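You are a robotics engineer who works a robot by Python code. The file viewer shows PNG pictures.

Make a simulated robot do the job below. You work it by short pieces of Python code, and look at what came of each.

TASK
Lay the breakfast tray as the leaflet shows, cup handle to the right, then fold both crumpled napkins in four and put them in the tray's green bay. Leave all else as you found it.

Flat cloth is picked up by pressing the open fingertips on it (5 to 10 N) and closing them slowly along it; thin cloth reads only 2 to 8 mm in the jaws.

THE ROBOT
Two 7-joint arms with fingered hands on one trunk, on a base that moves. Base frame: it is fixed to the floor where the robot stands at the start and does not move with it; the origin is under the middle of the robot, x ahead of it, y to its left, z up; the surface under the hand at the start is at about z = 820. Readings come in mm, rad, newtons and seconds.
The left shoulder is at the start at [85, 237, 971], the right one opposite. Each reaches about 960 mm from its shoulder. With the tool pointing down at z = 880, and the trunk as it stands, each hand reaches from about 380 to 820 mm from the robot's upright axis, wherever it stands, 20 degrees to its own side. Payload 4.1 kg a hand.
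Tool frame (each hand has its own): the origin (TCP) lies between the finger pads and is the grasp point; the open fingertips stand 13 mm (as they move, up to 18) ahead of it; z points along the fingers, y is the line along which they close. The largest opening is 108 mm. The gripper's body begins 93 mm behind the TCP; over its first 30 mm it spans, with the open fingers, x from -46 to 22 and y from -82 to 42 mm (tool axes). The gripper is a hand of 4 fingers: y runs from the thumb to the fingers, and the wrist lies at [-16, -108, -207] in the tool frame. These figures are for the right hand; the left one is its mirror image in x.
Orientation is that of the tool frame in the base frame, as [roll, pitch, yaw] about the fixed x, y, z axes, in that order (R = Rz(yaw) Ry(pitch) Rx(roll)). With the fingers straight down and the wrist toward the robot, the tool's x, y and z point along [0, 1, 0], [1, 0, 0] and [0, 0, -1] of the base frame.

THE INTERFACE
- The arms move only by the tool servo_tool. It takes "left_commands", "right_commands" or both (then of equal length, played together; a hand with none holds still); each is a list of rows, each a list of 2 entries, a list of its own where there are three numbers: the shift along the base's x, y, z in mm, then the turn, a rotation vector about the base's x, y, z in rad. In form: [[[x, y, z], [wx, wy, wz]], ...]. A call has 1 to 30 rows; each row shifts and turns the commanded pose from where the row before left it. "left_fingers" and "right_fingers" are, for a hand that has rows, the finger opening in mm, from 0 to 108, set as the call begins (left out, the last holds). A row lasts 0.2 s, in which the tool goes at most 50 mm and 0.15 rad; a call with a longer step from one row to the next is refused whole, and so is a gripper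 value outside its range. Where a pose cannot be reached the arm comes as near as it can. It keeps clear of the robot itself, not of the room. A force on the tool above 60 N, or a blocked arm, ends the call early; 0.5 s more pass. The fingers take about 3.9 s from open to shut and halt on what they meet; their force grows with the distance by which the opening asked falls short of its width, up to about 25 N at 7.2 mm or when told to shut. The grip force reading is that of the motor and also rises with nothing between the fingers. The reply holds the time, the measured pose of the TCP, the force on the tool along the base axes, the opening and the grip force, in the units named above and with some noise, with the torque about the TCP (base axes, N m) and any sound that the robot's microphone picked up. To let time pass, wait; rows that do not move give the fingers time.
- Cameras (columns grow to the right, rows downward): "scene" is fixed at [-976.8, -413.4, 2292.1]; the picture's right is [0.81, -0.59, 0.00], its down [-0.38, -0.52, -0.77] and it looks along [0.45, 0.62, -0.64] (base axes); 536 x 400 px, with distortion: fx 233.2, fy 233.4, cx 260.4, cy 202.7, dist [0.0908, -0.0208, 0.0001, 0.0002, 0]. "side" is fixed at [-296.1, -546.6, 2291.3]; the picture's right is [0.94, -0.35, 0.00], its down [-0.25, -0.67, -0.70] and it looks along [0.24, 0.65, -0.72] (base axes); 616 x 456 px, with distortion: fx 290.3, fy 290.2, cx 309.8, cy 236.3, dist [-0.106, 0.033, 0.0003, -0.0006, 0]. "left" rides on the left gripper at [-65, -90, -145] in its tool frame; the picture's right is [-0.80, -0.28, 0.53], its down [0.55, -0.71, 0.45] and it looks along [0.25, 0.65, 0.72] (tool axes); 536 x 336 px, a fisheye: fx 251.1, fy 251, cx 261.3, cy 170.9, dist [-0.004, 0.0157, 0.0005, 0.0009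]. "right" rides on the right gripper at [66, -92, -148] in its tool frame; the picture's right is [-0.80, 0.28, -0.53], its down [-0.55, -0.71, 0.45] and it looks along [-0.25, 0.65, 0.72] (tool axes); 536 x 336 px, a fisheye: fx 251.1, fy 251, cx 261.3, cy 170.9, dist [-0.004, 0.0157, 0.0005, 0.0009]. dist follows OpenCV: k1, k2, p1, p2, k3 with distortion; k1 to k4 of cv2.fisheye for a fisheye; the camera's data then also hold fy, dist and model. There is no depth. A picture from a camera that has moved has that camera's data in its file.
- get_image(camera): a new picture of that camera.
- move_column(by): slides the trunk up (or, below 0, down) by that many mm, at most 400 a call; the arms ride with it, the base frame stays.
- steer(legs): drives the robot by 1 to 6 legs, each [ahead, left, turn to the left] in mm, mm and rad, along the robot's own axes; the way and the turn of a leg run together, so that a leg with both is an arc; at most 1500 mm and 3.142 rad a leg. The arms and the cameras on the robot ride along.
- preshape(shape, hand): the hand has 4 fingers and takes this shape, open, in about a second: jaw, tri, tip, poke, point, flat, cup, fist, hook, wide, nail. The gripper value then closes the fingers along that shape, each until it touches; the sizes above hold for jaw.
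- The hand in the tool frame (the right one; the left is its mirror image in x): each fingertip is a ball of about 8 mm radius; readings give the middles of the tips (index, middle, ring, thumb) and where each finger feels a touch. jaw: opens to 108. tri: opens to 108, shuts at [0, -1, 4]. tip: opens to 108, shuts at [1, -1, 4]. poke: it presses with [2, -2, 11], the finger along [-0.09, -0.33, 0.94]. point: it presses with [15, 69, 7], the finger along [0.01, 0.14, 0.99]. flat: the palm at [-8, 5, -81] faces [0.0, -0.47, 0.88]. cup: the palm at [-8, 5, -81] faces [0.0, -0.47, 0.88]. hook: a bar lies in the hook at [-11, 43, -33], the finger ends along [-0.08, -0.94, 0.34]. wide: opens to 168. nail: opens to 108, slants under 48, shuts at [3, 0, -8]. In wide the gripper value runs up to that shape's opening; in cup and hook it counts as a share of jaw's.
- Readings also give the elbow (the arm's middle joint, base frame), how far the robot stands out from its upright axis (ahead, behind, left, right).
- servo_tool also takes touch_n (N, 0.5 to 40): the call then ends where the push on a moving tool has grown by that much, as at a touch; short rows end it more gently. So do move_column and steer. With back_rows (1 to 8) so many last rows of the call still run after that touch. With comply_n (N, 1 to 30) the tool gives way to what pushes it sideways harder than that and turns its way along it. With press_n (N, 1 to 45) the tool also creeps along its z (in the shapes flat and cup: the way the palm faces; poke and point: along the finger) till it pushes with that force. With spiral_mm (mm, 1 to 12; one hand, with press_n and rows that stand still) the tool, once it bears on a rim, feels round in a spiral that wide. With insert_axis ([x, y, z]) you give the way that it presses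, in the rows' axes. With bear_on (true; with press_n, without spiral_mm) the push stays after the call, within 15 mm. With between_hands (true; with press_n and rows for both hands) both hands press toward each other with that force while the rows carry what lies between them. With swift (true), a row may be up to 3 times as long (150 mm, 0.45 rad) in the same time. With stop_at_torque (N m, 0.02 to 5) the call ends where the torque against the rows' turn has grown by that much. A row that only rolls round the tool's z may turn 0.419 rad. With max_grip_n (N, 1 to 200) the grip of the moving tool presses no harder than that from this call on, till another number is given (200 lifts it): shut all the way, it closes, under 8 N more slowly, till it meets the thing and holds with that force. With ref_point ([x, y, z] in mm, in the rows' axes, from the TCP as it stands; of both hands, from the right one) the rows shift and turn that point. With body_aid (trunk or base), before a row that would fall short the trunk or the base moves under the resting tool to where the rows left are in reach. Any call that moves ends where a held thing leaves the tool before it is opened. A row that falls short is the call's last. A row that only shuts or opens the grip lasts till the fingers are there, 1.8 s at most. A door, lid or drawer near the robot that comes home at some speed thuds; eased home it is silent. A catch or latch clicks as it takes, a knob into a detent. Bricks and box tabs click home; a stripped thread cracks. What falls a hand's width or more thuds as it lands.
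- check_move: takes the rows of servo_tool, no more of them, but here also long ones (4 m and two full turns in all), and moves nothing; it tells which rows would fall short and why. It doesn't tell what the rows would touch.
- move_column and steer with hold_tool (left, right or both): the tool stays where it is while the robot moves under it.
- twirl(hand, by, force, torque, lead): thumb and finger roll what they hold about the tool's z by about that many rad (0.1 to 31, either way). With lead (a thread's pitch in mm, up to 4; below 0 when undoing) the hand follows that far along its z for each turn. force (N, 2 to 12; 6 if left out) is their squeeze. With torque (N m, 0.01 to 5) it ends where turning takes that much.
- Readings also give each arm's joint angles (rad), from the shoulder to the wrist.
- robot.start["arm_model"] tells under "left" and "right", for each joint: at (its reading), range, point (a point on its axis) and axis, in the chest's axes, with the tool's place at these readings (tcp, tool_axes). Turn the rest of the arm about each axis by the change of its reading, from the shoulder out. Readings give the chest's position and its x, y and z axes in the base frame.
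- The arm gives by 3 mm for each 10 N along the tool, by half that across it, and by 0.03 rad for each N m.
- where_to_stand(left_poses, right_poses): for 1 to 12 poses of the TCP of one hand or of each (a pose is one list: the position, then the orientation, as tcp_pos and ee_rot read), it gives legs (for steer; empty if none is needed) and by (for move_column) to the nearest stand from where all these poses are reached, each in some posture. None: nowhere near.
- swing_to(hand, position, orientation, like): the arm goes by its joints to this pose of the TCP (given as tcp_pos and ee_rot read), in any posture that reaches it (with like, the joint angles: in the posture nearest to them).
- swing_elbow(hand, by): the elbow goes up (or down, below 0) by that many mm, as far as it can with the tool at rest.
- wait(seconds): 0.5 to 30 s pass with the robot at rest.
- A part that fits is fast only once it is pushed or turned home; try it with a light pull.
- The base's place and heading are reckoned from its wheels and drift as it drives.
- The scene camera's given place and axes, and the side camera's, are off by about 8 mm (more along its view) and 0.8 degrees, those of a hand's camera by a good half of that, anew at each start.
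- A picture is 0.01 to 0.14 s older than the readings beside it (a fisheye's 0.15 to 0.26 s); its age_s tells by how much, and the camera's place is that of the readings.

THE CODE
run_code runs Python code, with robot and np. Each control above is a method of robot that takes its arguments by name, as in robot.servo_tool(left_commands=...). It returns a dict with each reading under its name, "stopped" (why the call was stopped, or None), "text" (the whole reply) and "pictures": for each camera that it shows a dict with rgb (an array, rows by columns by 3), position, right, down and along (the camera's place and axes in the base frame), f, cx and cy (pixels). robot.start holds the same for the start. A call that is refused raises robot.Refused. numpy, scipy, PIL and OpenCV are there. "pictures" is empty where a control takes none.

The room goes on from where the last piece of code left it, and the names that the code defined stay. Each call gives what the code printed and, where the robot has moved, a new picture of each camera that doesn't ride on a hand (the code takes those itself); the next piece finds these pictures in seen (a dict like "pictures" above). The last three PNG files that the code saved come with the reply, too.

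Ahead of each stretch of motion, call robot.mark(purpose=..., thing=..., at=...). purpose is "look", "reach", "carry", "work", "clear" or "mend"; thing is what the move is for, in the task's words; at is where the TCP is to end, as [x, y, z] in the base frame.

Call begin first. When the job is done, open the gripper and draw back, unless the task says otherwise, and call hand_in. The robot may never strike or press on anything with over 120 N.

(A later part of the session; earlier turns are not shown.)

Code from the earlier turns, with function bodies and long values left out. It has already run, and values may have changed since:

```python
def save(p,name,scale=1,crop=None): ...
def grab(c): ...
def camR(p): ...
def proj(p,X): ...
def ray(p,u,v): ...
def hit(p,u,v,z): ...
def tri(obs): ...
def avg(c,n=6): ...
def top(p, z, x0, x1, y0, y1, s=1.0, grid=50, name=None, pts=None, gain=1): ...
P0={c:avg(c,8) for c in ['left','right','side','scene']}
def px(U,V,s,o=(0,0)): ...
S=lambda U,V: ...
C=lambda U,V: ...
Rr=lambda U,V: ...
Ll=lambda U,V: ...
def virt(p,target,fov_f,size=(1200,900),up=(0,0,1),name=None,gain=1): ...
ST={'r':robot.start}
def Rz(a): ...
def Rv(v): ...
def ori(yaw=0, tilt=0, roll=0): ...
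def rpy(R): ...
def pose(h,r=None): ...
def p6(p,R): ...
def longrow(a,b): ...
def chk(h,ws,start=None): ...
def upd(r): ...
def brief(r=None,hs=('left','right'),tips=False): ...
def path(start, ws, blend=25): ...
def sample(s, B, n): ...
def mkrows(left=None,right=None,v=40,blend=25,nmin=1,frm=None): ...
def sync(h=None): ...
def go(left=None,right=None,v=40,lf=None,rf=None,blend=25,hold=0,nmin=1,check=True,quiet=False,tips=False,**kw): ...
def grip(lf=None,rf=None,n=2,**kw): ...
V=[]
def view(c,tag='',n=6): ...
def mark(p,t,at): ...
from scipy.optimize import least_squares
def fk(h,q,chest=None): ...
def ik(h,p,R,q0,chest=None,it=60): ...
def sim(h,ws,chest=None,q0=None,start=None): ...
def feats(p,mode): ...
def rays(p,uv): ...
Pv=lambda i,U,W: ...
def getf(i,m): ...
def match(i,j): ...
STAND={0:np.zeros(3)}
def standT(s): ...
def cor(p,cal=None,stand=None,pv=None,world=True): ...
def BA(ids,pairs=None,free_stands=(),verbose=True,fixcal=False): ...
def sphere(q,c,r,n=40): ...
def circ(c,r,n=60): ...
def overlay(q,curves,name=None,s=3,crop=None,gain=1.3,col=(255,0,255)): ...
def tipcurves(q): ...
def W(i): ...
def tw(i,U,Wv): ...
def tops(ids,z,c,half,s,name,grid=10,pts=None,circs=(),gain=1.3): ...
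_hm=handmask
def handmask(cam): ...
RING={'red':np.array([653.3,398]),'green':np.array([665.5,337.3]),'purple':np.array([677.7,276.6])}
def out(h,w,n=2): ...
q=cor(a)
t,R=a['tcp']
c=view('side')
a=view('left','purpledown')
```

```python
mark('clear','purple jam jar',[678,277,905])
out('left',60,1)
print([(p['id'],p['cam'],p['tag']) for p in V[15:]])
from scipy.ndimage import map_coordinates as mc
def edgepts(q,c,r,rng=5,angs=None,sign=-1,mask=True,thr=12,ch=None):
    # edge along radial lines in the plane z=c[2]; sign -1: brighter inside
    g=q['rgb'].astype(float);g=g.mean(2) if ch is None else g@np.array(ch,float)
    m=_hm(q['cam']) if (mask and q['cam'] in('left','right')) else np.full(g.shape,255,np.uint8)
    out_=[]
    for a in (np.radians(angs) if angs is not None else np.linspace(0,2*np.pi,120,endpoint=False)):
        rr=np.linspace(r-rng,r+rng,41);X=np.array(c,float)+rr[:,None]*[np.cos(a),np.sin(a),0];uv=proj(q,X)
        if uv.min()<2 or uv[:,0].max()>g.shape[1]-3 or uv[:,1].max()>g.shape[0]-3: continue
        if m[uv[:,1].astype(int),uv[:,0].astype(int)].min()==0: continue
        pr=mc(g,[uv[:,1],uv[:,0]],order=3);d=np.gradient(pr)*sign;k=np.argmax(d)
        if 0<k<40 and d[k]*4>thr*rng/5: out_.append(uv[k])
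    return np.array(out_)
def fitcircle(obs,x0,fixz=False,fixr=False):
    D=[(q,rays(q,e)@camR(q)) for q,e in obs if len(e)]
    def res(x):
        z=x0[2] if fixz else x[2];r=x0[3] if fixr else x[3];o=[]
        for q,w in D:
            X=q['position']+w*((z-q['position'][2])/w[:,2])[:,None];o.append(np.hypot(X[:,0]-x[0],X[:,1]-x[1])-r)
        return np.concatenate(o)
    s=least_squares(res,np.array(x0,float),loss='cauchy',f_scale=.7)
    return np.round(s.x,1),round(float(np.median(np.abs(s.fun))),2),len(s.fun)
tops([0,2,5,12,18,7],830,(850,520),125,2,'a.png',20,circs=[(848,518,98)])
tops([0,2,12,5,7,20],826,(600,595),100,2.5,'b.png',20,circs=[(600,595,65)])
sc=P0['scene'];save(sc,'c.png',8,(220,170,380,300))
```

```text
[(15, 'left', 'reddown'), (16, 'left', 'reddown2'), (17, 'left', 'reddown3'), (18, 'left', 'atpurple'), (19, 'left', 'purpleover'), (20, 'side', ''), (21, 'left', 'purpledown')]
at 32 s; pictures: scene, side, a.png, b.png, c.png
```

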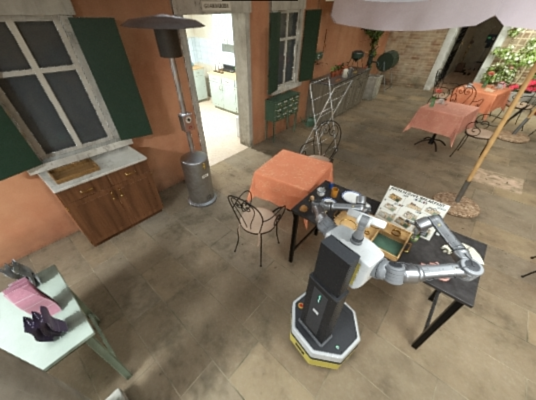

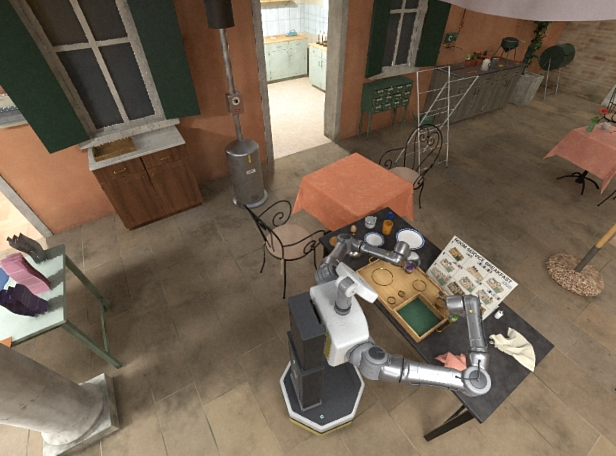

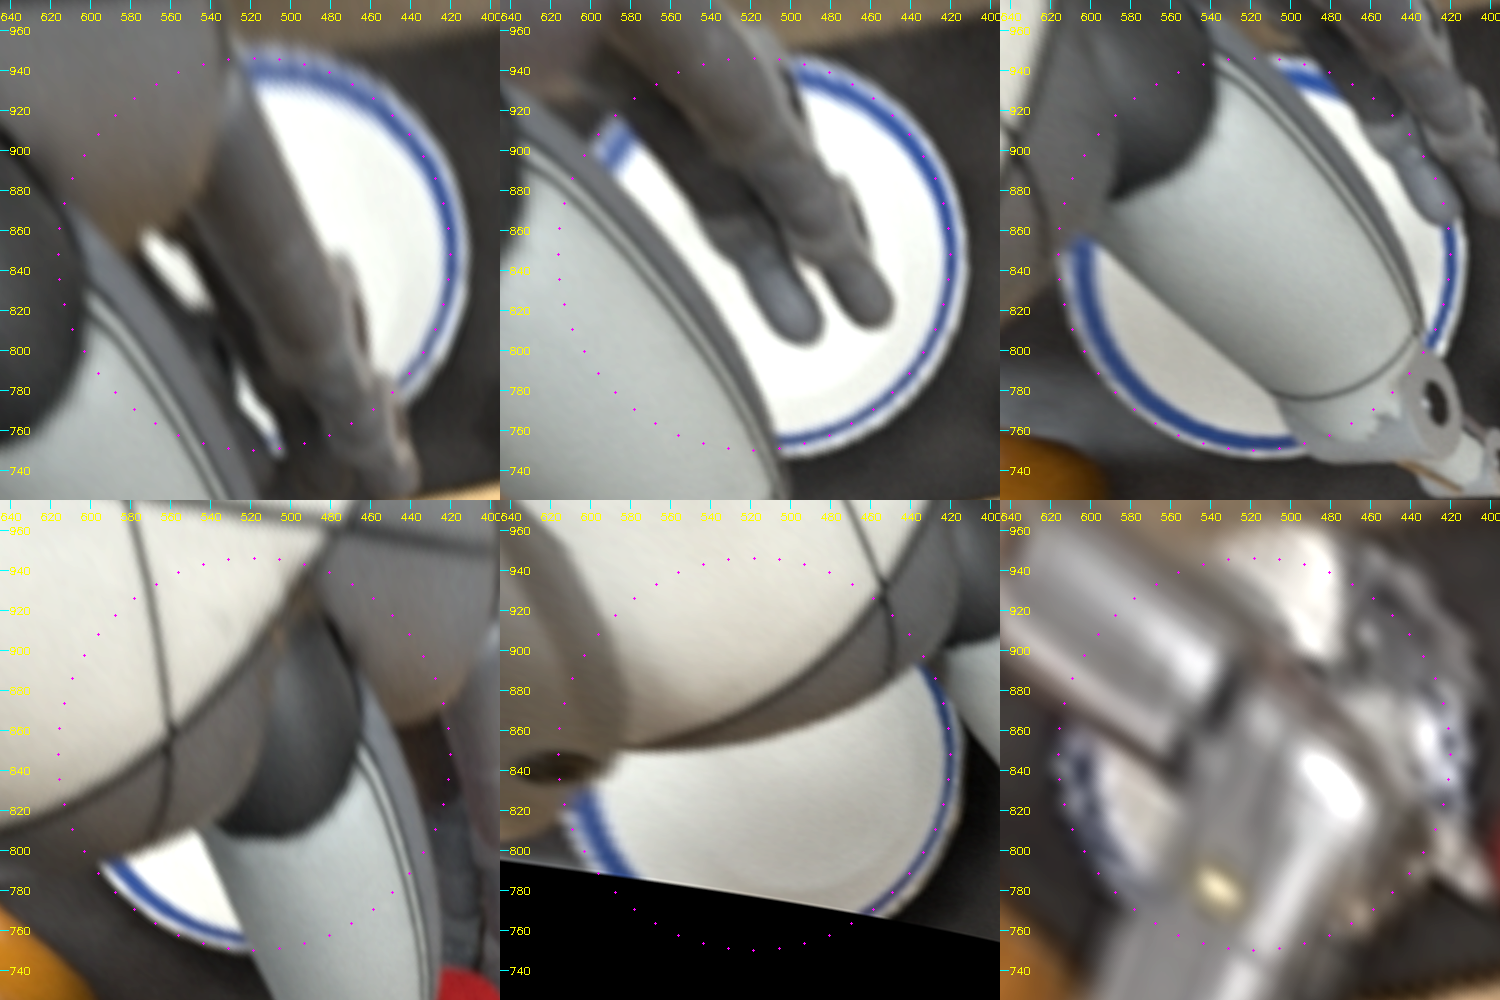

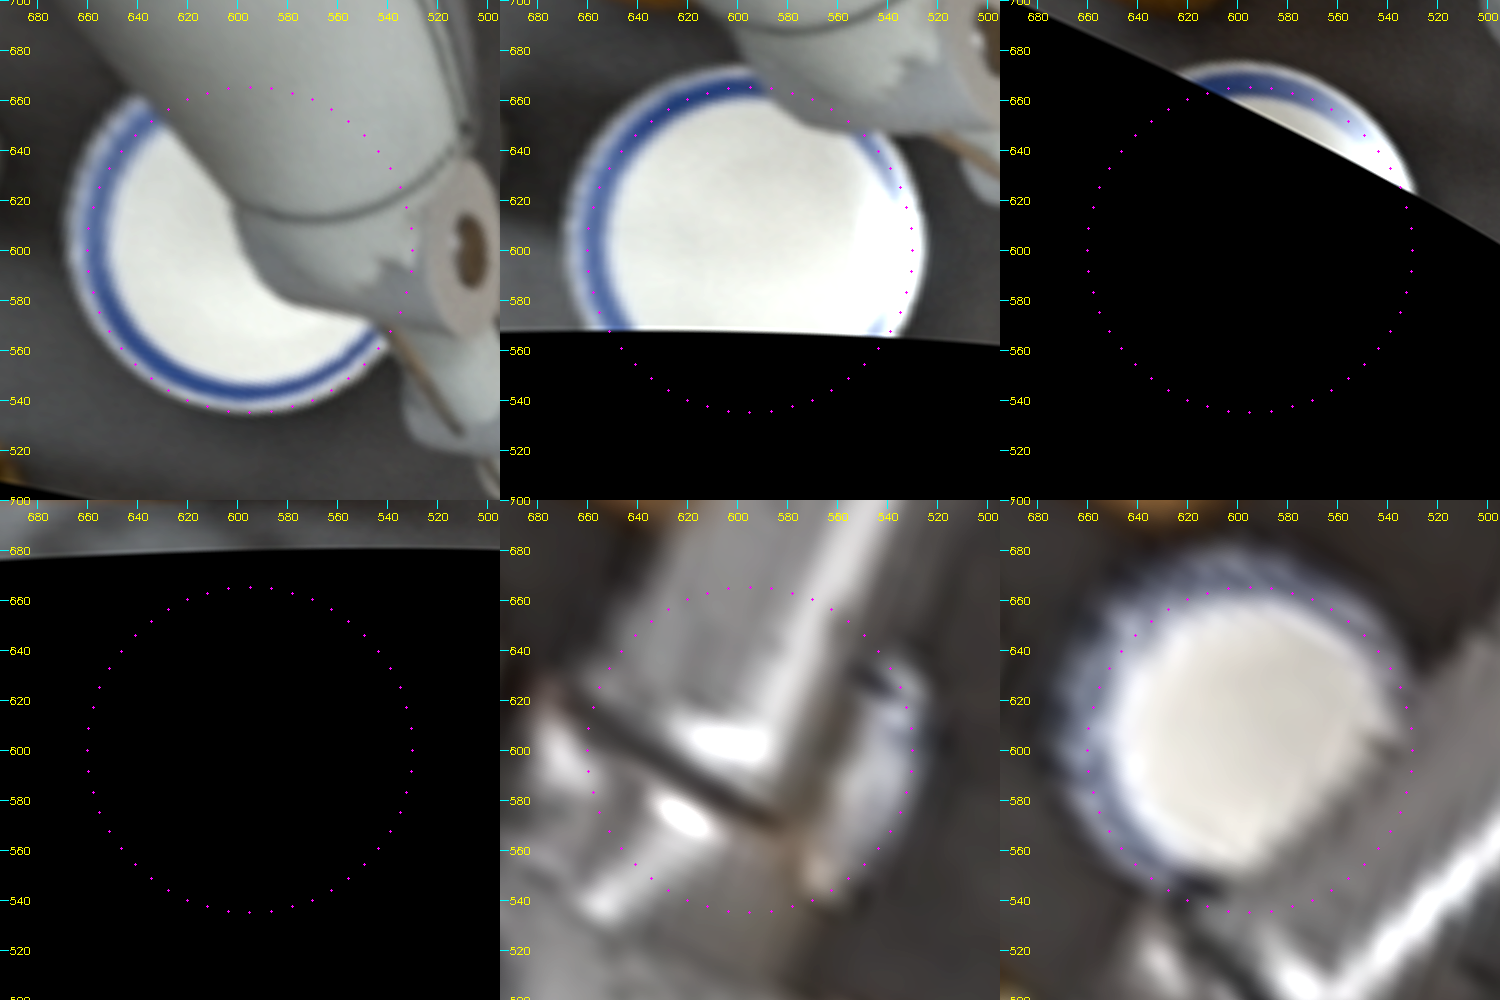

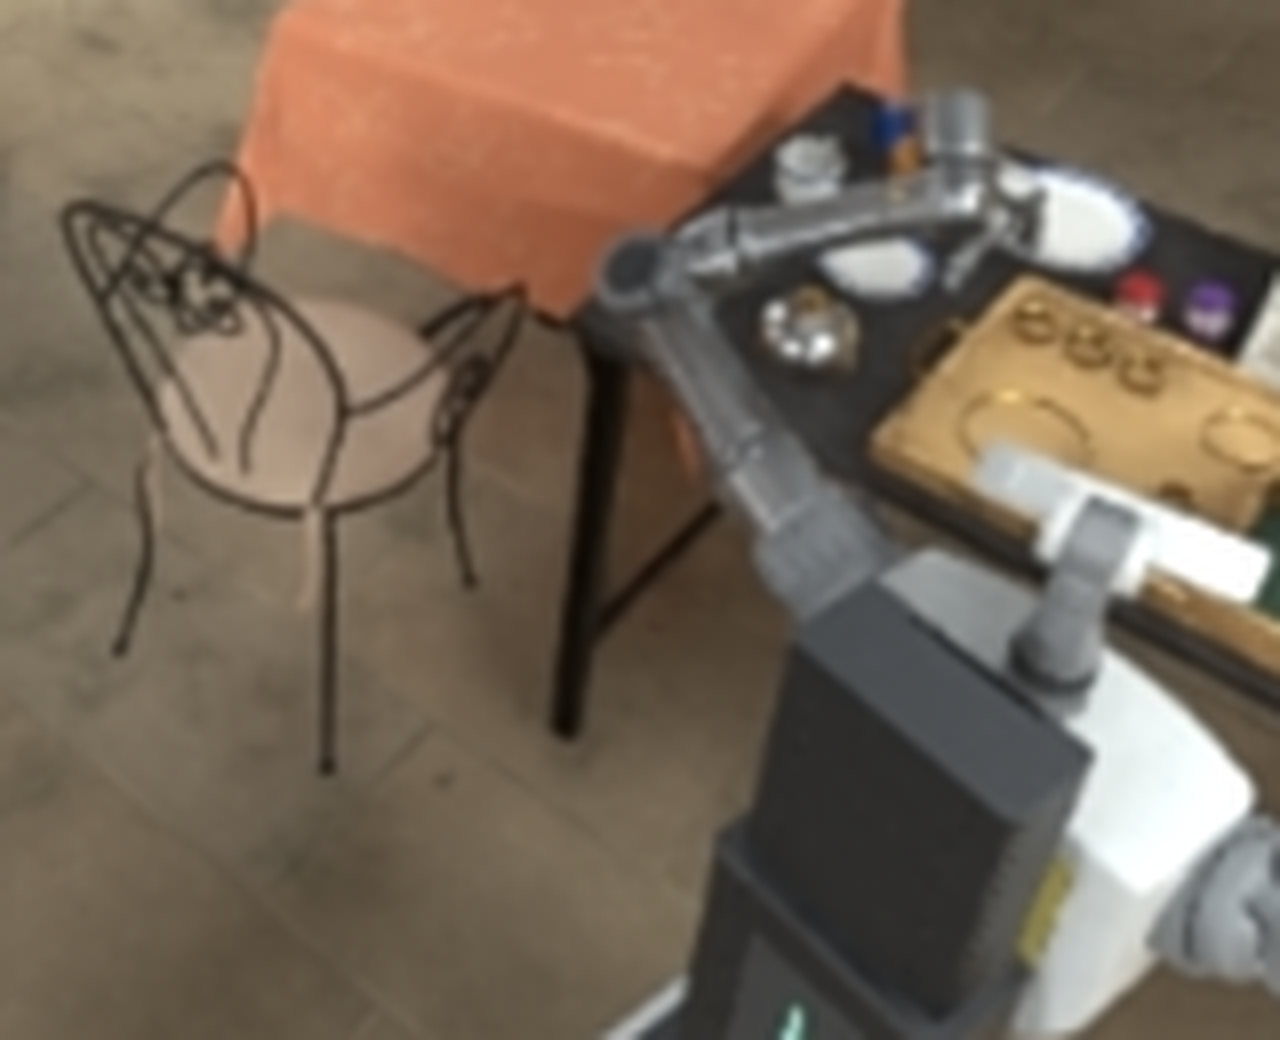

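```python
ob=[(W(i),edgepts(W(i),[848,514,830],100.5,5,thr=25)) for i in [0,2,5,12,18,8,21]]
print([len(e) for q,e in ob]);print('plate',fitcircle(ob,[848,514,830,100]))
ob=[(W(i),edgepts(W(i),[605,597,826],70,5,thr=25)) for i in [0,2,12,15,21]]
print([len(e) for q,e in ob]);print('saucer',fitcircle(ob,[605,597,826,70]))
sc=P0['scene']
for n,U,Vv,z in [('leg',565,738,0),('chairleg1',327,773,0),('chairleg2',470,585,0),('chairleg3',120,655,0),('chair arm',525,290,650)]:
    print(n,np.round(hit(sc,*px(U,Vv,8,(220,170)),z)))
sd=P0['side']
print('right leg',hit(sd,427,438,0),hit(sd,470,415,0))
tops([0,2,1,21,12,20],824,(508,295),110,2.2,'a.png',20,circs=[(508,295,66)])
tops([0,2,1,21,12,13],824,(682,158),70,3.5,'b.png',20,circs=[(682,158,41)])
```

```text
[5, 21, 9, 0, 1, 3, 0]
plate (array([844.6, 509.9, 830.9,  99.4]), 0.31, 39)
[13, 11, 23, 22, 8]
saucer (array([602.2, 591.6, 830.8,  68.8]), 0.43, 77)
leg [284. 722.   0.]
chairleg1 [-33. 878.   0.]
chairleg2 [ 355. 1025.    0.]
chairleg3 [-164. 1234.    0.]
chair arm [364. 969. 650.]
right leg [ 563.01369058 -532.11168608    0.        ] [ 936.61315566 -532.66990789    0.        ]
at 32 s; pictures: a.png, b.png
```

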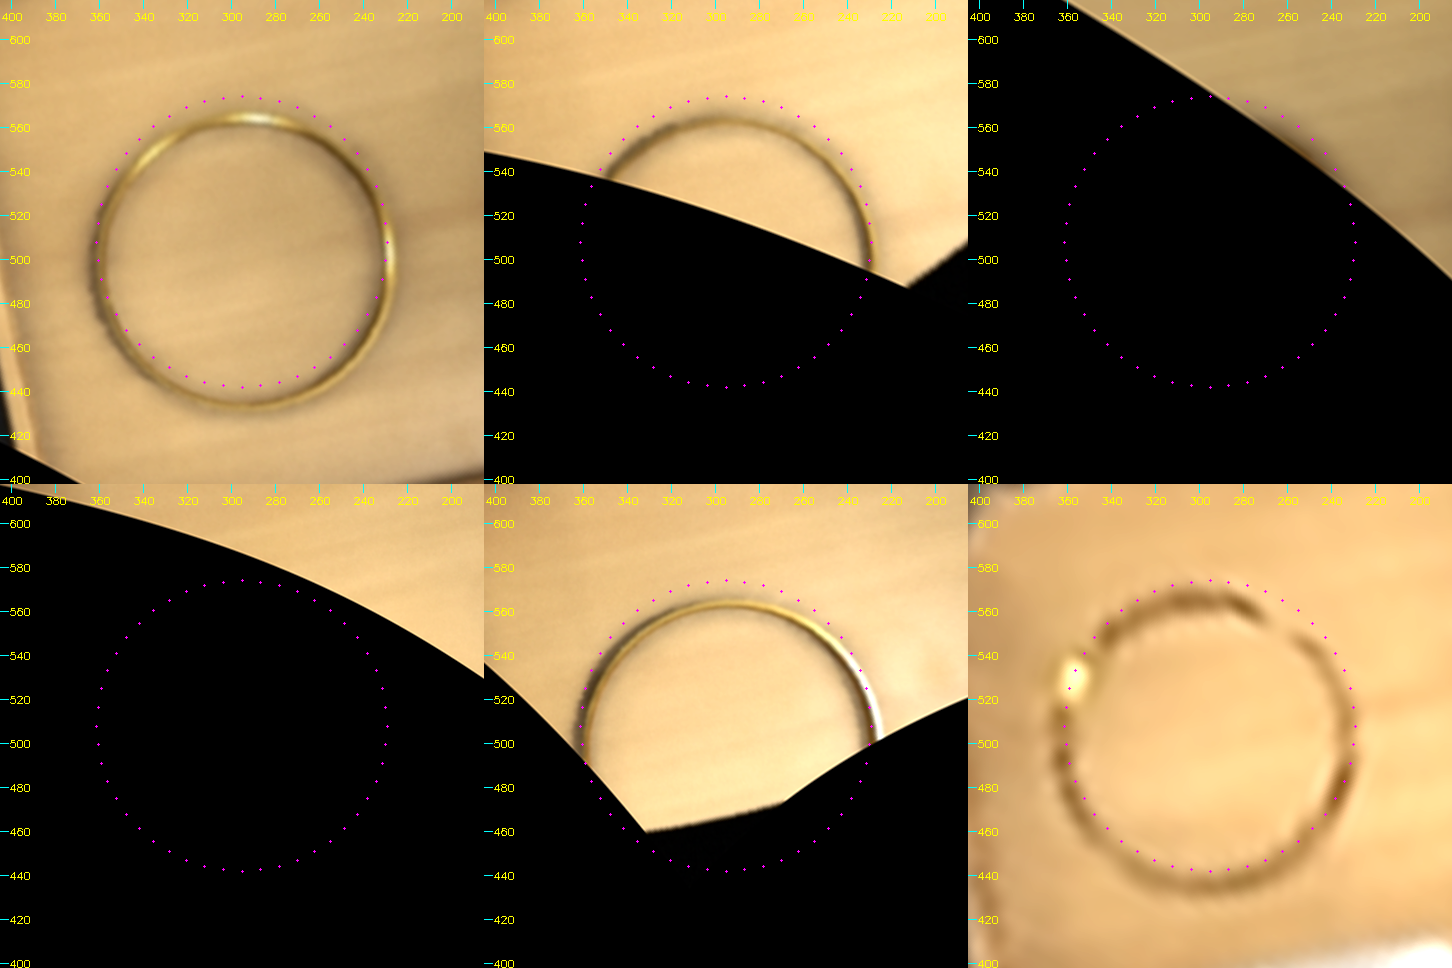

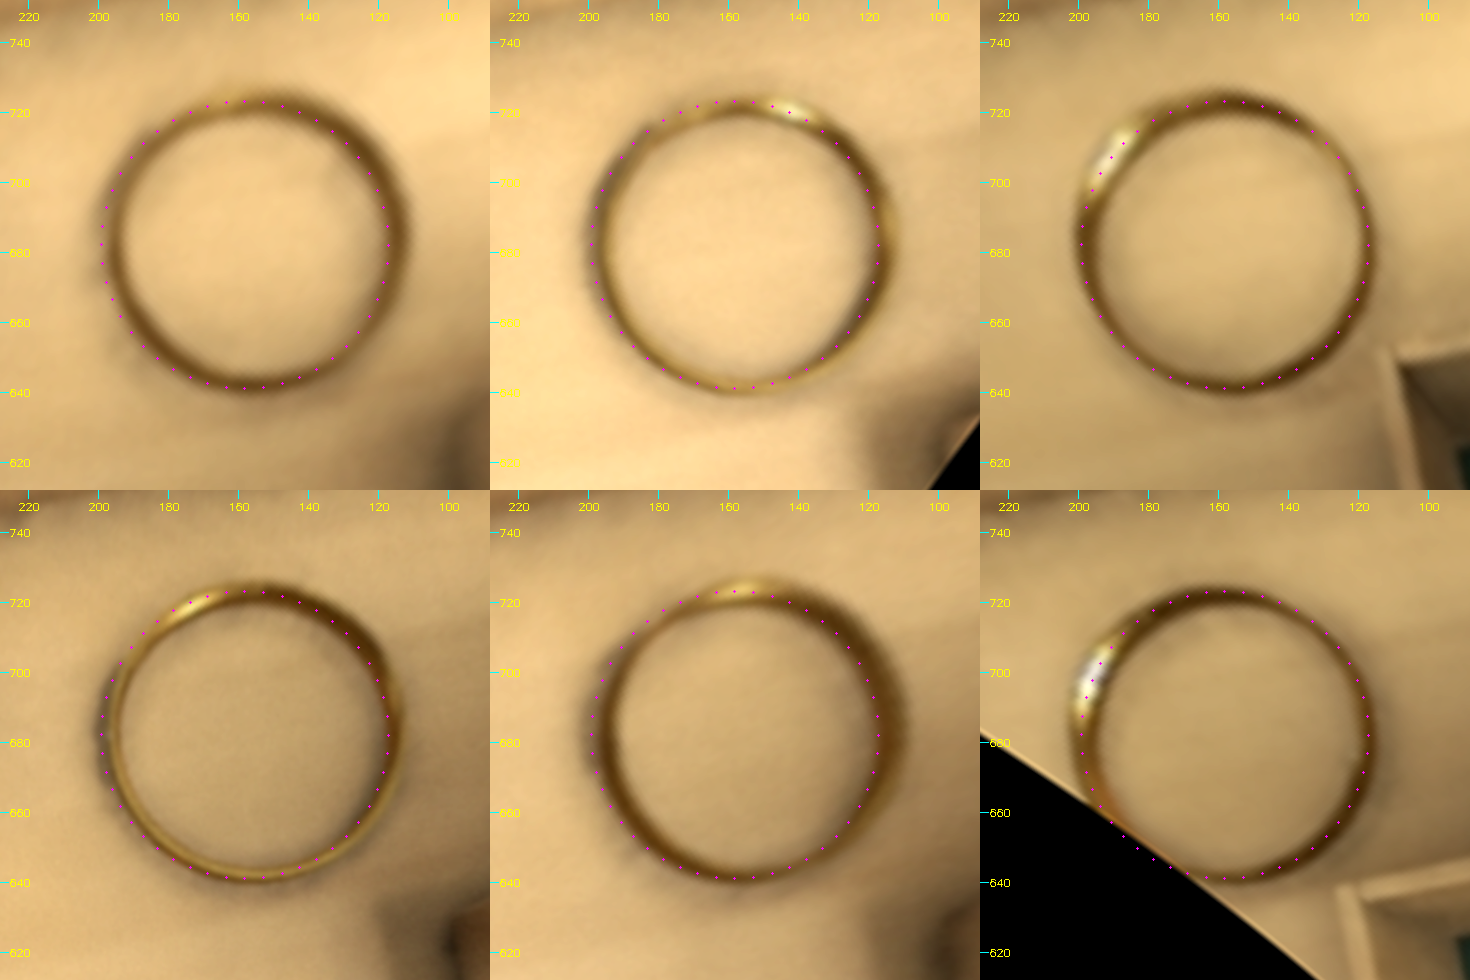

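```python
def toolpt(i,U,Vv,x):
    q=cor(V[i],pv=np.zeros(6),world=False);t,R=V[i]['tcp'];w=R.T@ray(q,*px(U,Vv,2.5));o=R.T@(q['position']-t);return np.round(o+w*(x-o[0])/w[0],1)
print('w35 idx DIP,PIP',toolpt(21,657,428,-16),toolpt(21,607,364,-17),'thumb',toolpt(21,688,625,-6),toolpt(21,628,612,-10))
print('w59 idx DIP,PIP',toolpt(18,634,392,-16),toolpt(18,594,343,-17),'thumb',toolpt(18,694,661,-5),toolpt(18,626,630,-9))
print('w84',toolpt(2,628,372,-16),toolpt(2,585,333,-17))
YAW=np.radians(12.2);UU=np.array([np.cos(YAW),np.sin(YAW)]);VV=np.array([-np.sin(YAW),np.cos(YAW)])
PR=np.array([498.5,293])
for i,U,Vv in [(0,632,432),(0,700,540),(0,925,838),(0,945,838),(0,1140,838),(0,1115,838),(0,1338,650),(1,90,738),(1,0,690),(1,400,838)]:
    X=hit(W(i),*px(U,Vv,2.5),847);print(i,U,Vv,np.round(X),np.round([(X[:2]-PR)@UU,(X[:2]-PR)@VV],1))
def chest_at(x,y,hd,z=1104): return (np.array([x-2,y+2,z]),Rz(np.radians(hd))@np.array(ST['r']['chest axes']).T)
def scoop(c,z,phi,al,w,rt,outer='fingers'):
    # pose whose outer fingertip centre is at radius rt, height z, in direction phi from c
    d=np.array([np.cos(np.radians(phi)),np.sin(np.radians(phi)),0]);P=np.r_[c,z]+rt*d
    if outer=='fingers': R=ori(phi,-al);return P-R@np.array([0,w/2+8,4]),R
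    R=ori(phi+180,al);return P-R@np.array([0,-w/2-8,3]),R
PL=np.array([844.6,510])
ql=ST['r']['left_joint angles'];qr=ST['r']['right_joint angles']
def simseq(h,ws,ch,q0):
    q=np.array(q0);t,R,_,_=fk(h,q,ch);U,_,Wt=np.linalg.svd(R);sim(h,ws,ch,q,(t,U@Wt))
for b in [(130,370,5)]:
  ch=chest_at(*b)
  for pf in (57,147):
    print('base',b,'A',pf)
    simseq('left',[scoop(PL,900,80,28,30,108),scoop(PL,821,80,28,30,108),scoop(PR,900,pf,28,30,108),scoop(PR,831,pf,28,30,108)],ch,ql)
    simseq('right',[scoop(PL,900,-100,28,30,108),scoop(PL,821,-100,28,30,108),scoop(PR,900,pf-180,28,30,108),scoop(PR,831,pf-180,28,30,108)],ch,qr)
```

```text
w35 idx DIP,PIP [-16.   41.4   7.5] [-17.   55.  -17.8] thumb [ -6.  -32.9  -3.7] [-10.  -40.1 -41.5]
w59 idx DIP,PIP [-16.   54.3  -0.6] [-17.   62.7 -22.2] thumb [ -5.  -43.9  -6.3] [ -9.  -44.3 -43.2]
w84 [-16.   67.    1.8] [-17.   64.3 -26.6]
0 632 432 [702. 452. 847.] [232.6 112.3]
0 700 540 [607. 438. 847.] [136.9 118.3]
0 925 838 [418. 396. 847.] [-57.2 118.2]
0 945 838 [414. 389. 847.] [-62.7 111.4]
0 1140 838 [372. 317. 847.] [-118.8   50.1]
0 1115 838 [378. 326. 847.] [-111.3   57.7]
0 1338 650 [384. 204. 847.] [-130.5  -62.6]
1 90 738 [420.  60. 847.] [-125.9 -210.9]
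1 0 690 [412. 104. 847.] [-124.7 -166.9]
1 400 838 [450. -71. 847.] [-124.  -345.6]
base (130, 370, 5) A 57
left [860. 598. 914.] err 0.0 q [ 1.24  0.53 -0.74  1.26  1.04 -1.99  2.07] elbow [ 549.  739. 1041.] wrist [ 845.  603. 1148.]
left [860. 598. 835.] err 0.0 q [ 1.14  0.51 -0.79  1.24  0.98 -1.87  2.06] elbow [ 537.  739. 1000.] wrist [ 845.  603. 1069.]
left [547. 368. 914.] err 0.0 q [ 1.33  0.49 -1.03  2.31  1.54 -1.99  2.93] elbow [ 562.  710. 1060.] wrist [ 535.  378. 1148.]
left [547. 368. 845.] err 0.0 q [ 1.22  0.47 -1.16  2.3   1.34 -1.93  2.89] elbow [ 549.  715. 1013.] wrist [ 535.  378. 1079.]
right [829. 422. 914.] err 0.0 q [ 1.42  0.39 -0.88  0.93 -1.99  1.93 -0.59] elbow [ 619.  160. 1089.] wrist [ 813.  423. 1148.]
right [829. 422. 835.] err 0.0 q [ 1.32  0.36 -0.92  0.92 -2.04  1.82 -0.6 ] elbow [ 613.  158. 1046.] wrist [ 813.  423. 1069.]
right [450. 218. 914.] err 6.1 q [ 1.05  0.92 -0.79  2.49 -1.39  1.98  0.87] elbow [ 545.  -68. 1038.] wrist [ 443.  228. 1148.]
right [450. 218. 845.] err 3.7 q [ 0.87  0.91 -0.86  2.49 -1.65  1.98  0.76] elbow [516. -82. 983.] wrist [ 440.  227. 1078.]
base (130, 370, 5) A 147
left [860. 598. 914.] err 0.0 q [ 1.24  0.53 -0.74  1.26  1.04 -1.99  2.07] elbow [ 549.  739. 1041.] wrist [ 845.  603. 1148.]
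left [860. 598. 835.] err 0.0 q [ 1.14  0.51 -0.79  1.24  0.98 -1.87  2.06] elbow [ 537.  739. 1000.] wrist [ 845.  603. 1069.]
left [423. 342. 914.] err 44.9 q [ 2.93  0.08 -1.97  2.24  2.84 -0.54  2.98] elbow [ 288.  398. 1452.] wrist [ 420.  290. 1158.]
left [423. 342. 845.] err 39.8 q [ 2.82 -0.08 -1.98  2.26  2.84 -0.31  2.98] elbow [ 323.  358. 1405.] wrist [ 414.  300. 1083.]
right [829. 422. 914.] err 0.0 q [ 1.42  0.39 -0.88  0.93 -1.99  1.93 -0.59] elbow [ 619.  160. 1089.] wrist [ 813.  423. 1148.]
right [829. 422. 835.] err 0.0 q [ 1.32  0.36 -0.92  0.92 -2.04  1.82 -0.6 ] elbow [ 613.  158. 1046.] wrist [ 813.  423. 1069.]
right [574. 244. 914.] err 0.0 q [ 1.1   1.02 -0.8   2.13 -1.72  1.89 -1.24] elbow [ 535.  -92. 1071.] wrist [ 566.  230. 1148.]
right [574. 244. 845.] err 0.0 q [ 0.99  1.   -0.87  2.13 -1.87  1.8  -1.26] elbow [ 523.  -96. 1034.] wrist [ 566.  230. 1079.]
at 32 s; pictures: none, as the robot has not moved
```

```python
mark('clear','purple jam jar',[678,277,965])
upd(robot.move_column(by=100));sync();brief()
mark('carry','green jam jar',[665,337,864])
go(left=[([640,235,990],ori(25))],right=[([516,-79,965],ori(3))],v=40)
a=view('left','predrive');b=view('right','predrive')
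upd(robot.steer(legs=[[144,371,0.087]]));sync();brief()
ST['stand']=1;STAND[1]=np.zeros(3)
a=view('left','s1');b=view('right','s1');c=view('side')
save(a,'a.png',2.5);save(b,'b.png',2.5)
```

```text
t 34.0 stopped: None | base [6.3, -1.3, 0.001] chest z 1204.1
  left [678.2 276.9 962.4] rot [0.2 0.2 0.1] F [0.5, 1.6, 2.3] T [-0.19, 0.22, -0.07] w 59.8 g 0.1 q [0.78, 0.983, -0.723, 1.993, 0.737, -1.415, 0.986] elb [320.0, 513.0, 1082.0]
  right [ 660.2 -129.9 1059.6] rot [-0.   0.1  0. ] F [0.6, 2.7, -0.9] T [-0.41, 0.06, -0.07] w 34.5 g 11.9 q [1.388, 0.955, -1.035, 1.738, -2.065, 1.428, -2.077] elb [409.0, -449.0, 1243.0]
   > right_touch: [[7.4, 20.2, 4.3], [-6.0, 20.8, 4.3], -, [-2.7, -19.4, 3.3]]
t 35.9 stopped: None | base [6.3, -1.3, 0.001] chest z 1204.1
  left [640.2 234.9 990.6] rot [-0.2 -0.3 24.9] F [-1.1, 2.2, 1.9] T [-0.27, -0.06, -0.14] w 59.8 g 0.1 q [0.871, 0.862, -0.791, 2.124, 0.618, -1.866, 1.496] elb [358.0, 472.0, 1076.0]
  right [514.8 -79.8 965.9] rot [ 0.1 -0.1  2.9] F [-1.1, 1.3, 0.2] T [-0.29, -0.24, 0.12] w 34.4 g 11.8 q [1.283, 0.873, -1.133, 2.19, -2.258, 1.581, -1.66] elb [418.0, -435.0, 1194.0]
   > right_touch: [[9.2, 19.3, 3.9], [-7.3, 19.6, 3.7], -, [-1.7, -20.2, 3.5]]
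   > left joints allow a turn about the tool's z of: [4.363, -1.396]
   > right joints allow a turn about the tool's z of: [5.061, -0.873]
  err left [ 0.2 -0.1  0.6] [-0.    -0.006 -0.002]
  err right [-1.2 -0.8  0.9] [ 0.002 -0.001 -0.002]
t 38.8 stopped: None | base [124.4, 375.0, 0.094] chest z 1204.2
  left [747.2 667.3 990.3] rot [-0.2 -0.3 30.1] F [-0.3, 2.8, 1.7] T [-0.42, 0.09, -0.14] w 59.8 g 0.1 q [0.871, 0.862, -0.791, 2.122, 0.618, -1.866, 1.496] elb [445.0, 878.0, 1076.0]
  right [650.9 342.5 965.7] rot [ 0.  -0.   8.1] F [0.6, 1.5, -0.7] T [-0.31, -0.03, -0.01] w 34.4 g 12.2 q [1.283, 0.873, -1.134, 2.187, -2.257, 1.58, -1.662] elb [586.0, -20.0, 1194.0]
   > right_touch: [[8.1, 19.5, 4.1], [-7.6, 19.3, 3.4], -, [-2.0, -20.0, 3.2]]
at 39 s; pictures: scene, side, a.png, b.png
```

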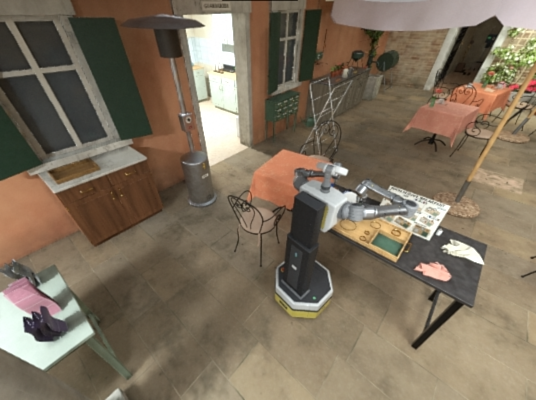

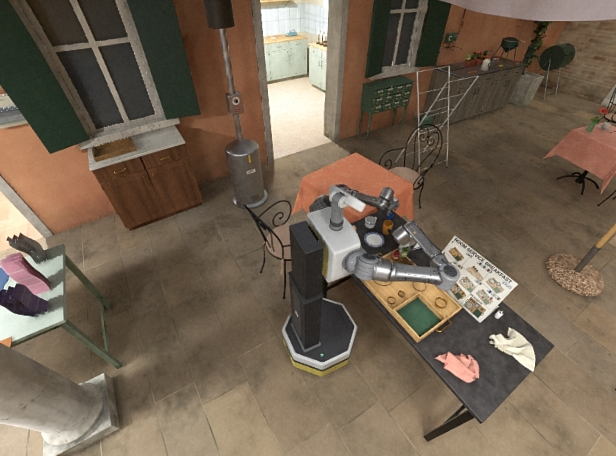

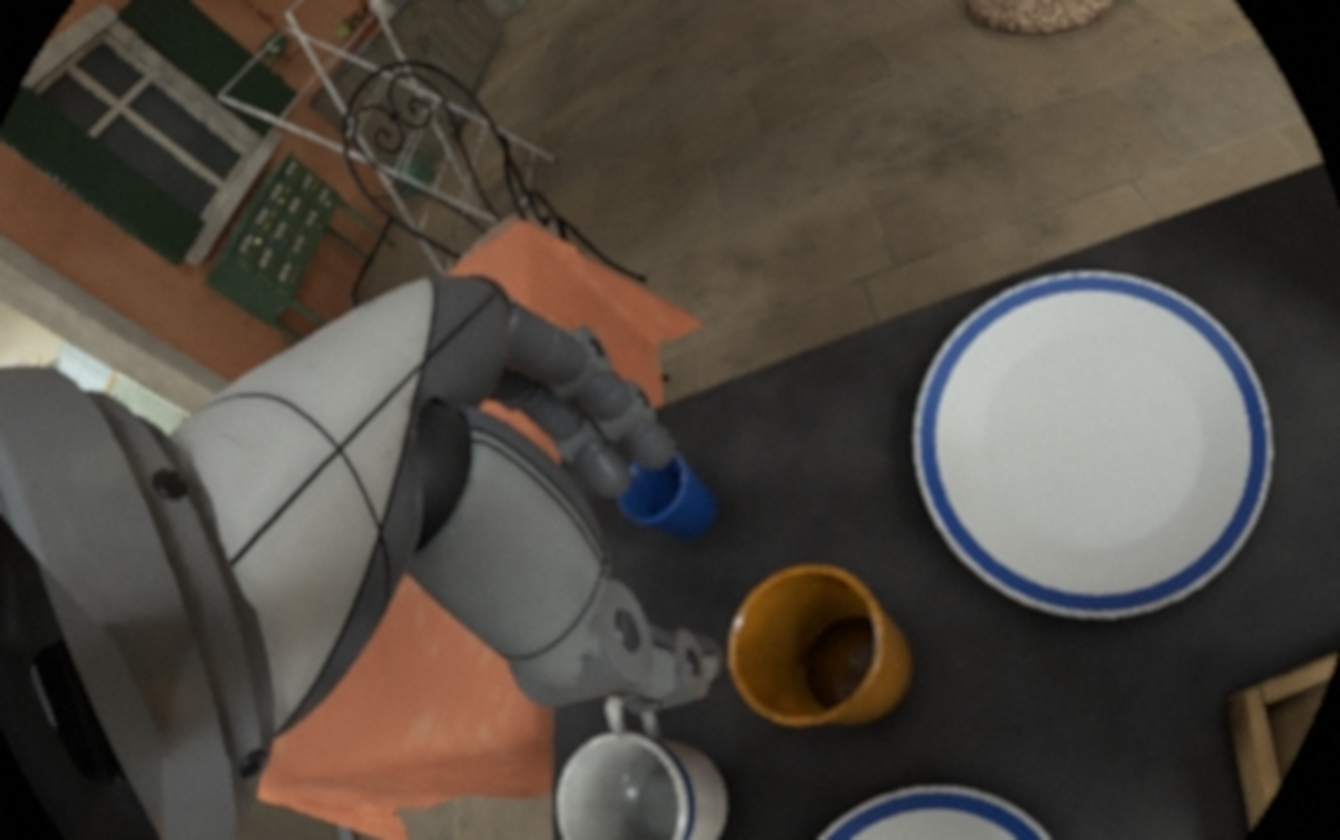

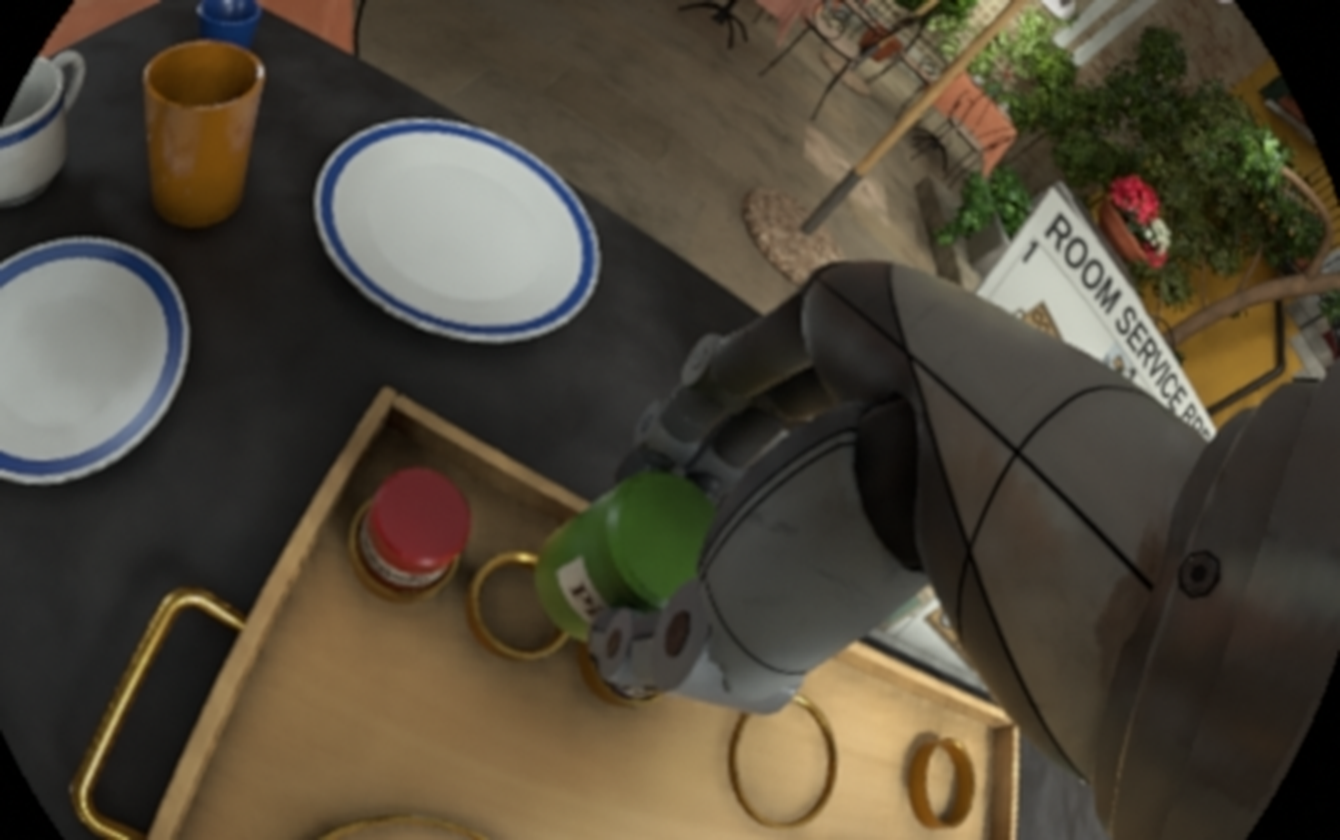

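```python
print([(p['id'],p['cam'],p['tag']) for p in V[21:]])
ob=[(W(i),edgepts(W(i),[845,510,831],99.5,9,thr=20)) for i in [24,25]]
print([len(e) for q,e in ob]);print('plate',fitcircle(ob,[848,514,830,100]))
ob=[(W(i),edgepts(W(i),[602,592,830],69,9,thr=20)) for i in [24,25]]
print([len(e) for q,e in ob]);print('saucer',fitcircle(ob,[605,597,826,70]))
print('tray FL',tri([tw(24,1229,694),tw(25,388,388)]))
tops([24,25],831,(845,510),120,3,'a.png',20,circs=[(844.6,510,99.4)])
tops([25,2],836,(660,370),70,5,'b.png',10,circs=[(*r,25) for r in RING.values()])
top(W(26),812,400,1150,-650,0,1.9,50,'c.png',gain=1.1);
```

```text
[(21, 'left', 'purpledown'), (22, 'left', 'predrive'), (23, 'right', 'predrive'), (24, 'left', 's1'), (25, 'right', 's1'), (26, 'side', '')]
[120, 88]
plate (array([847.3, 514.6, 831. ,  99.8]), 0.19, 208)
[25, 76]
saucer (array([603.9, 595.7, 831. ,  69.2]), 0.18, 101)
tray FL (array([708.91712855, 460.70074945, 835.28489538]), [array([ 1.5, -1.8]), array([-1.9,  0.2])])
at 39 s; pictures: a.png, b.png, c.png
```

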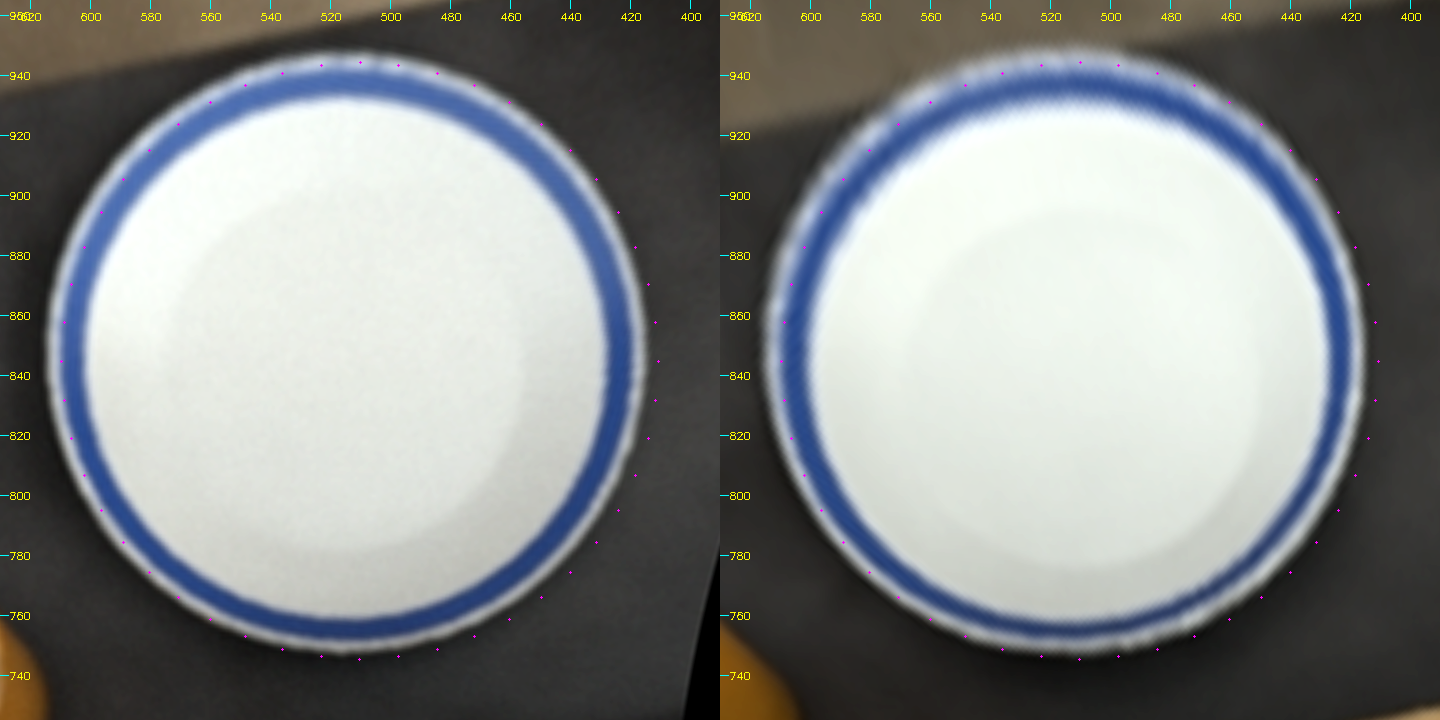

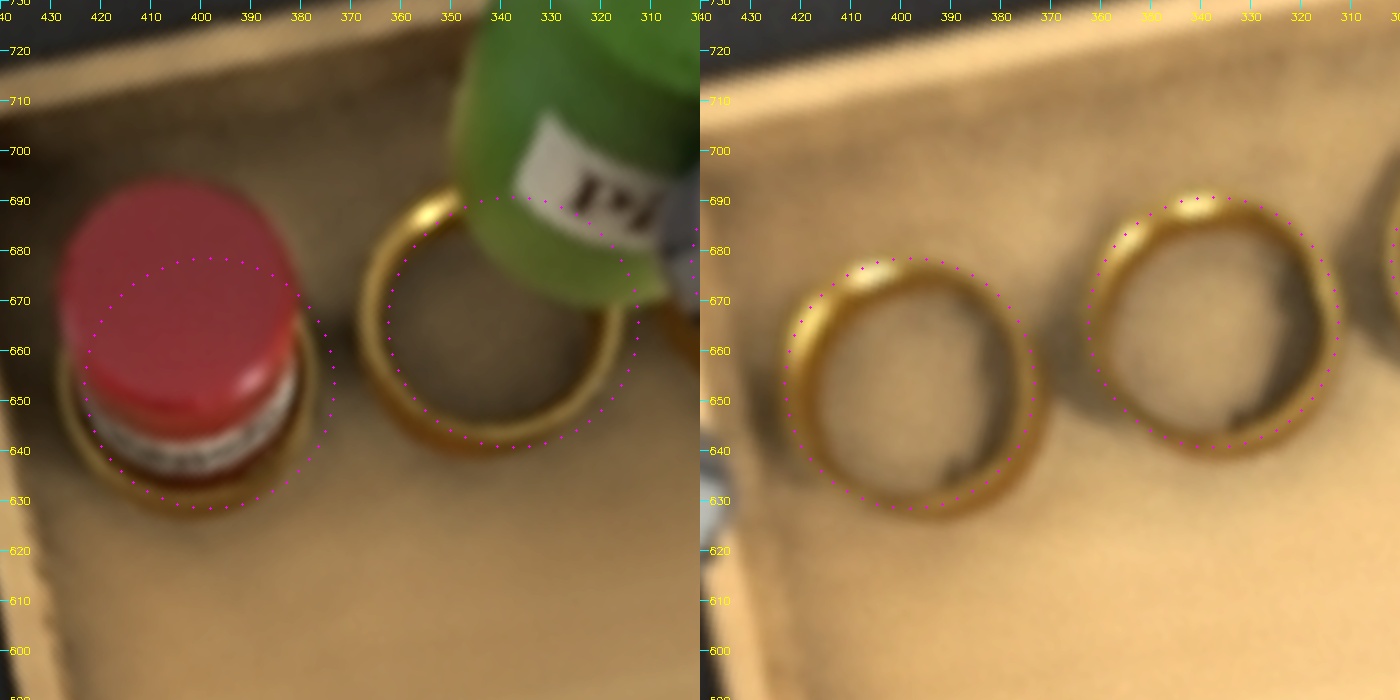

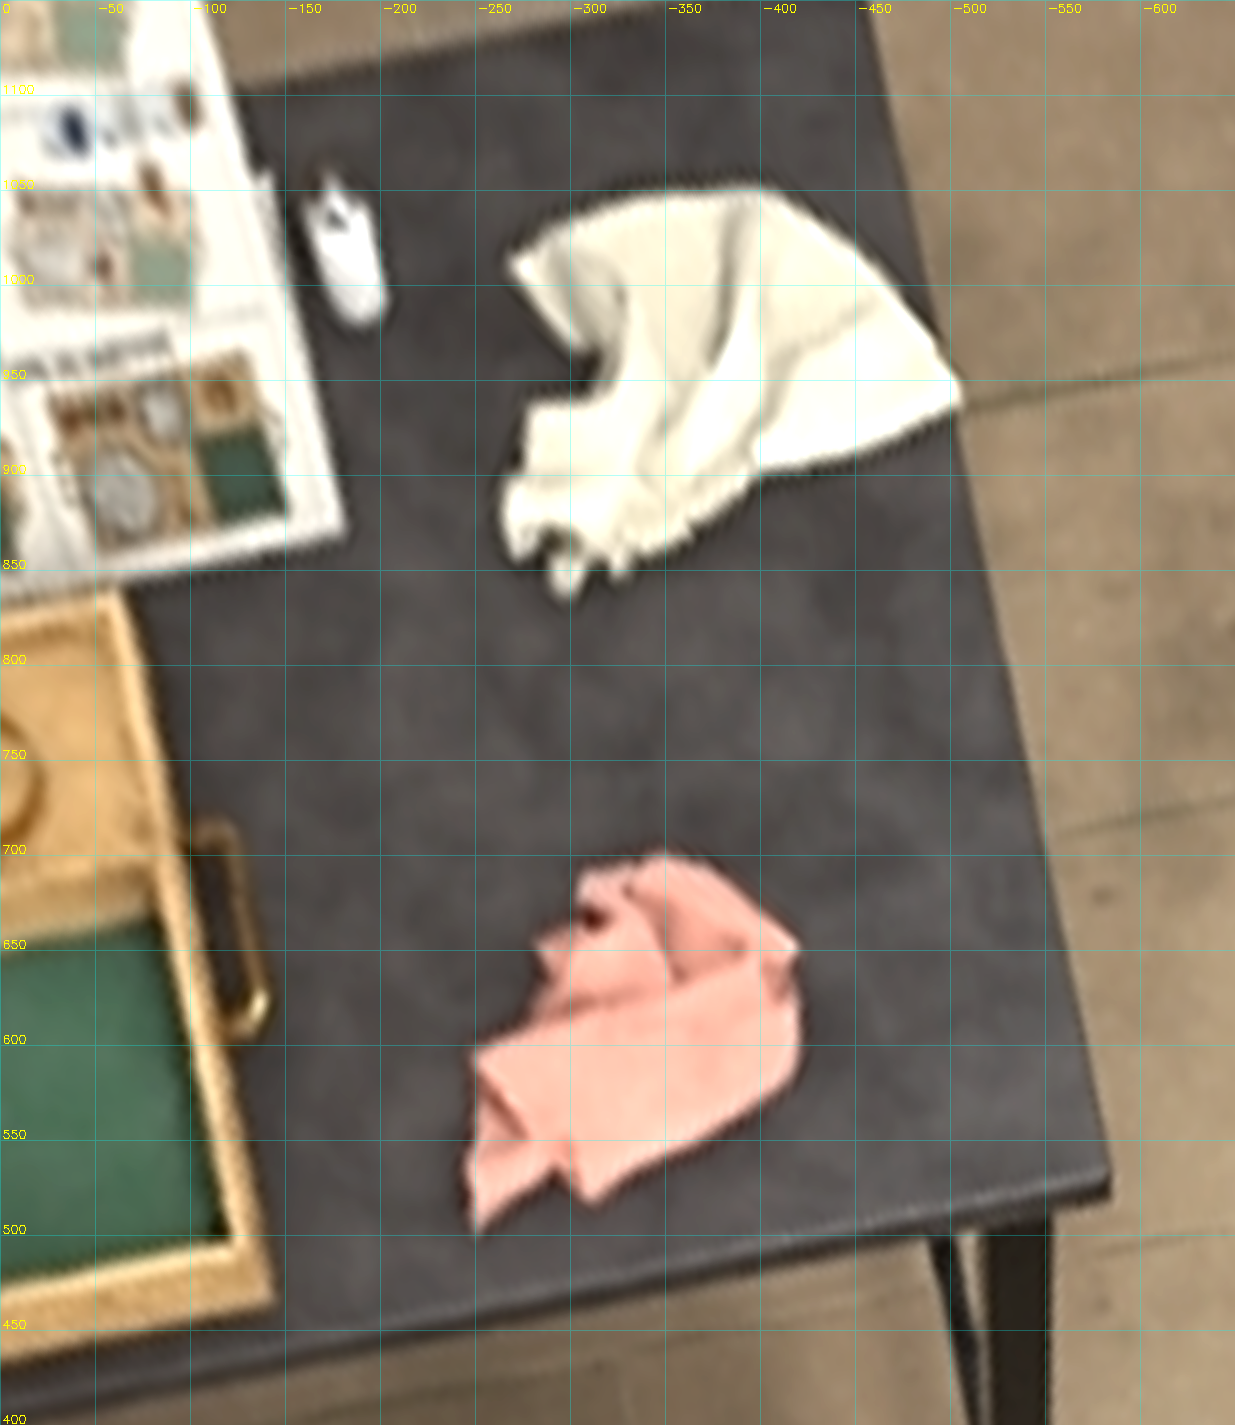

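```python
mark('carry','green jam jar',[665.8,342,863])
go(right=[([665.8,342,925],ori(10)),([665.8,342,884],None)],v=30,blend=15,tips=True)
a=view('right','greenover');q=cor(a);t,R=a['tcp']
overlay(q,[circ(t+[1,0,8],20.5),circ(t+[1,0,-42],20.5),circ([666.8,342,836],25),circ([666.8,342,821],25)],'a.png',s=8,crop=(190,175,300,275),gain=1.6);
```

```text
t 40.1 stopped: None | base [124.4, 374.8, 0.094] chest z 1204.2
  right [665.1 341.1 883.7] rot [0.1 0.1 9.9] F [-0.9, 1.1, -0.2] T [-0.25, -0.35, 0.15] w 34.4 g 12.2 q [1.164, 0.841, -1.234, 2.11, -2.429, 1.442, -1.695] elb [577.0, -24.0, 1147.0]
    tips [[10.1, 24.9, 4.3], [-9.8, 25.4, 3.9], [-26.9, -5.8, -70.7], [-1.9, -26.1, 3.3]]
   > right_touch: [[8.6, 20.2, 3.8], [-6.6, 20.5, 4.2], -, [-2.0, -20.1, 1.9]]
   > right joints allow a turn about the tool's z of: [5.236, -0.873]
  err right [-0.7 -0.9 -0.3] [ 0.002  0.002 -0.002]
at 40 s; pictures: scene, side, a.png
```

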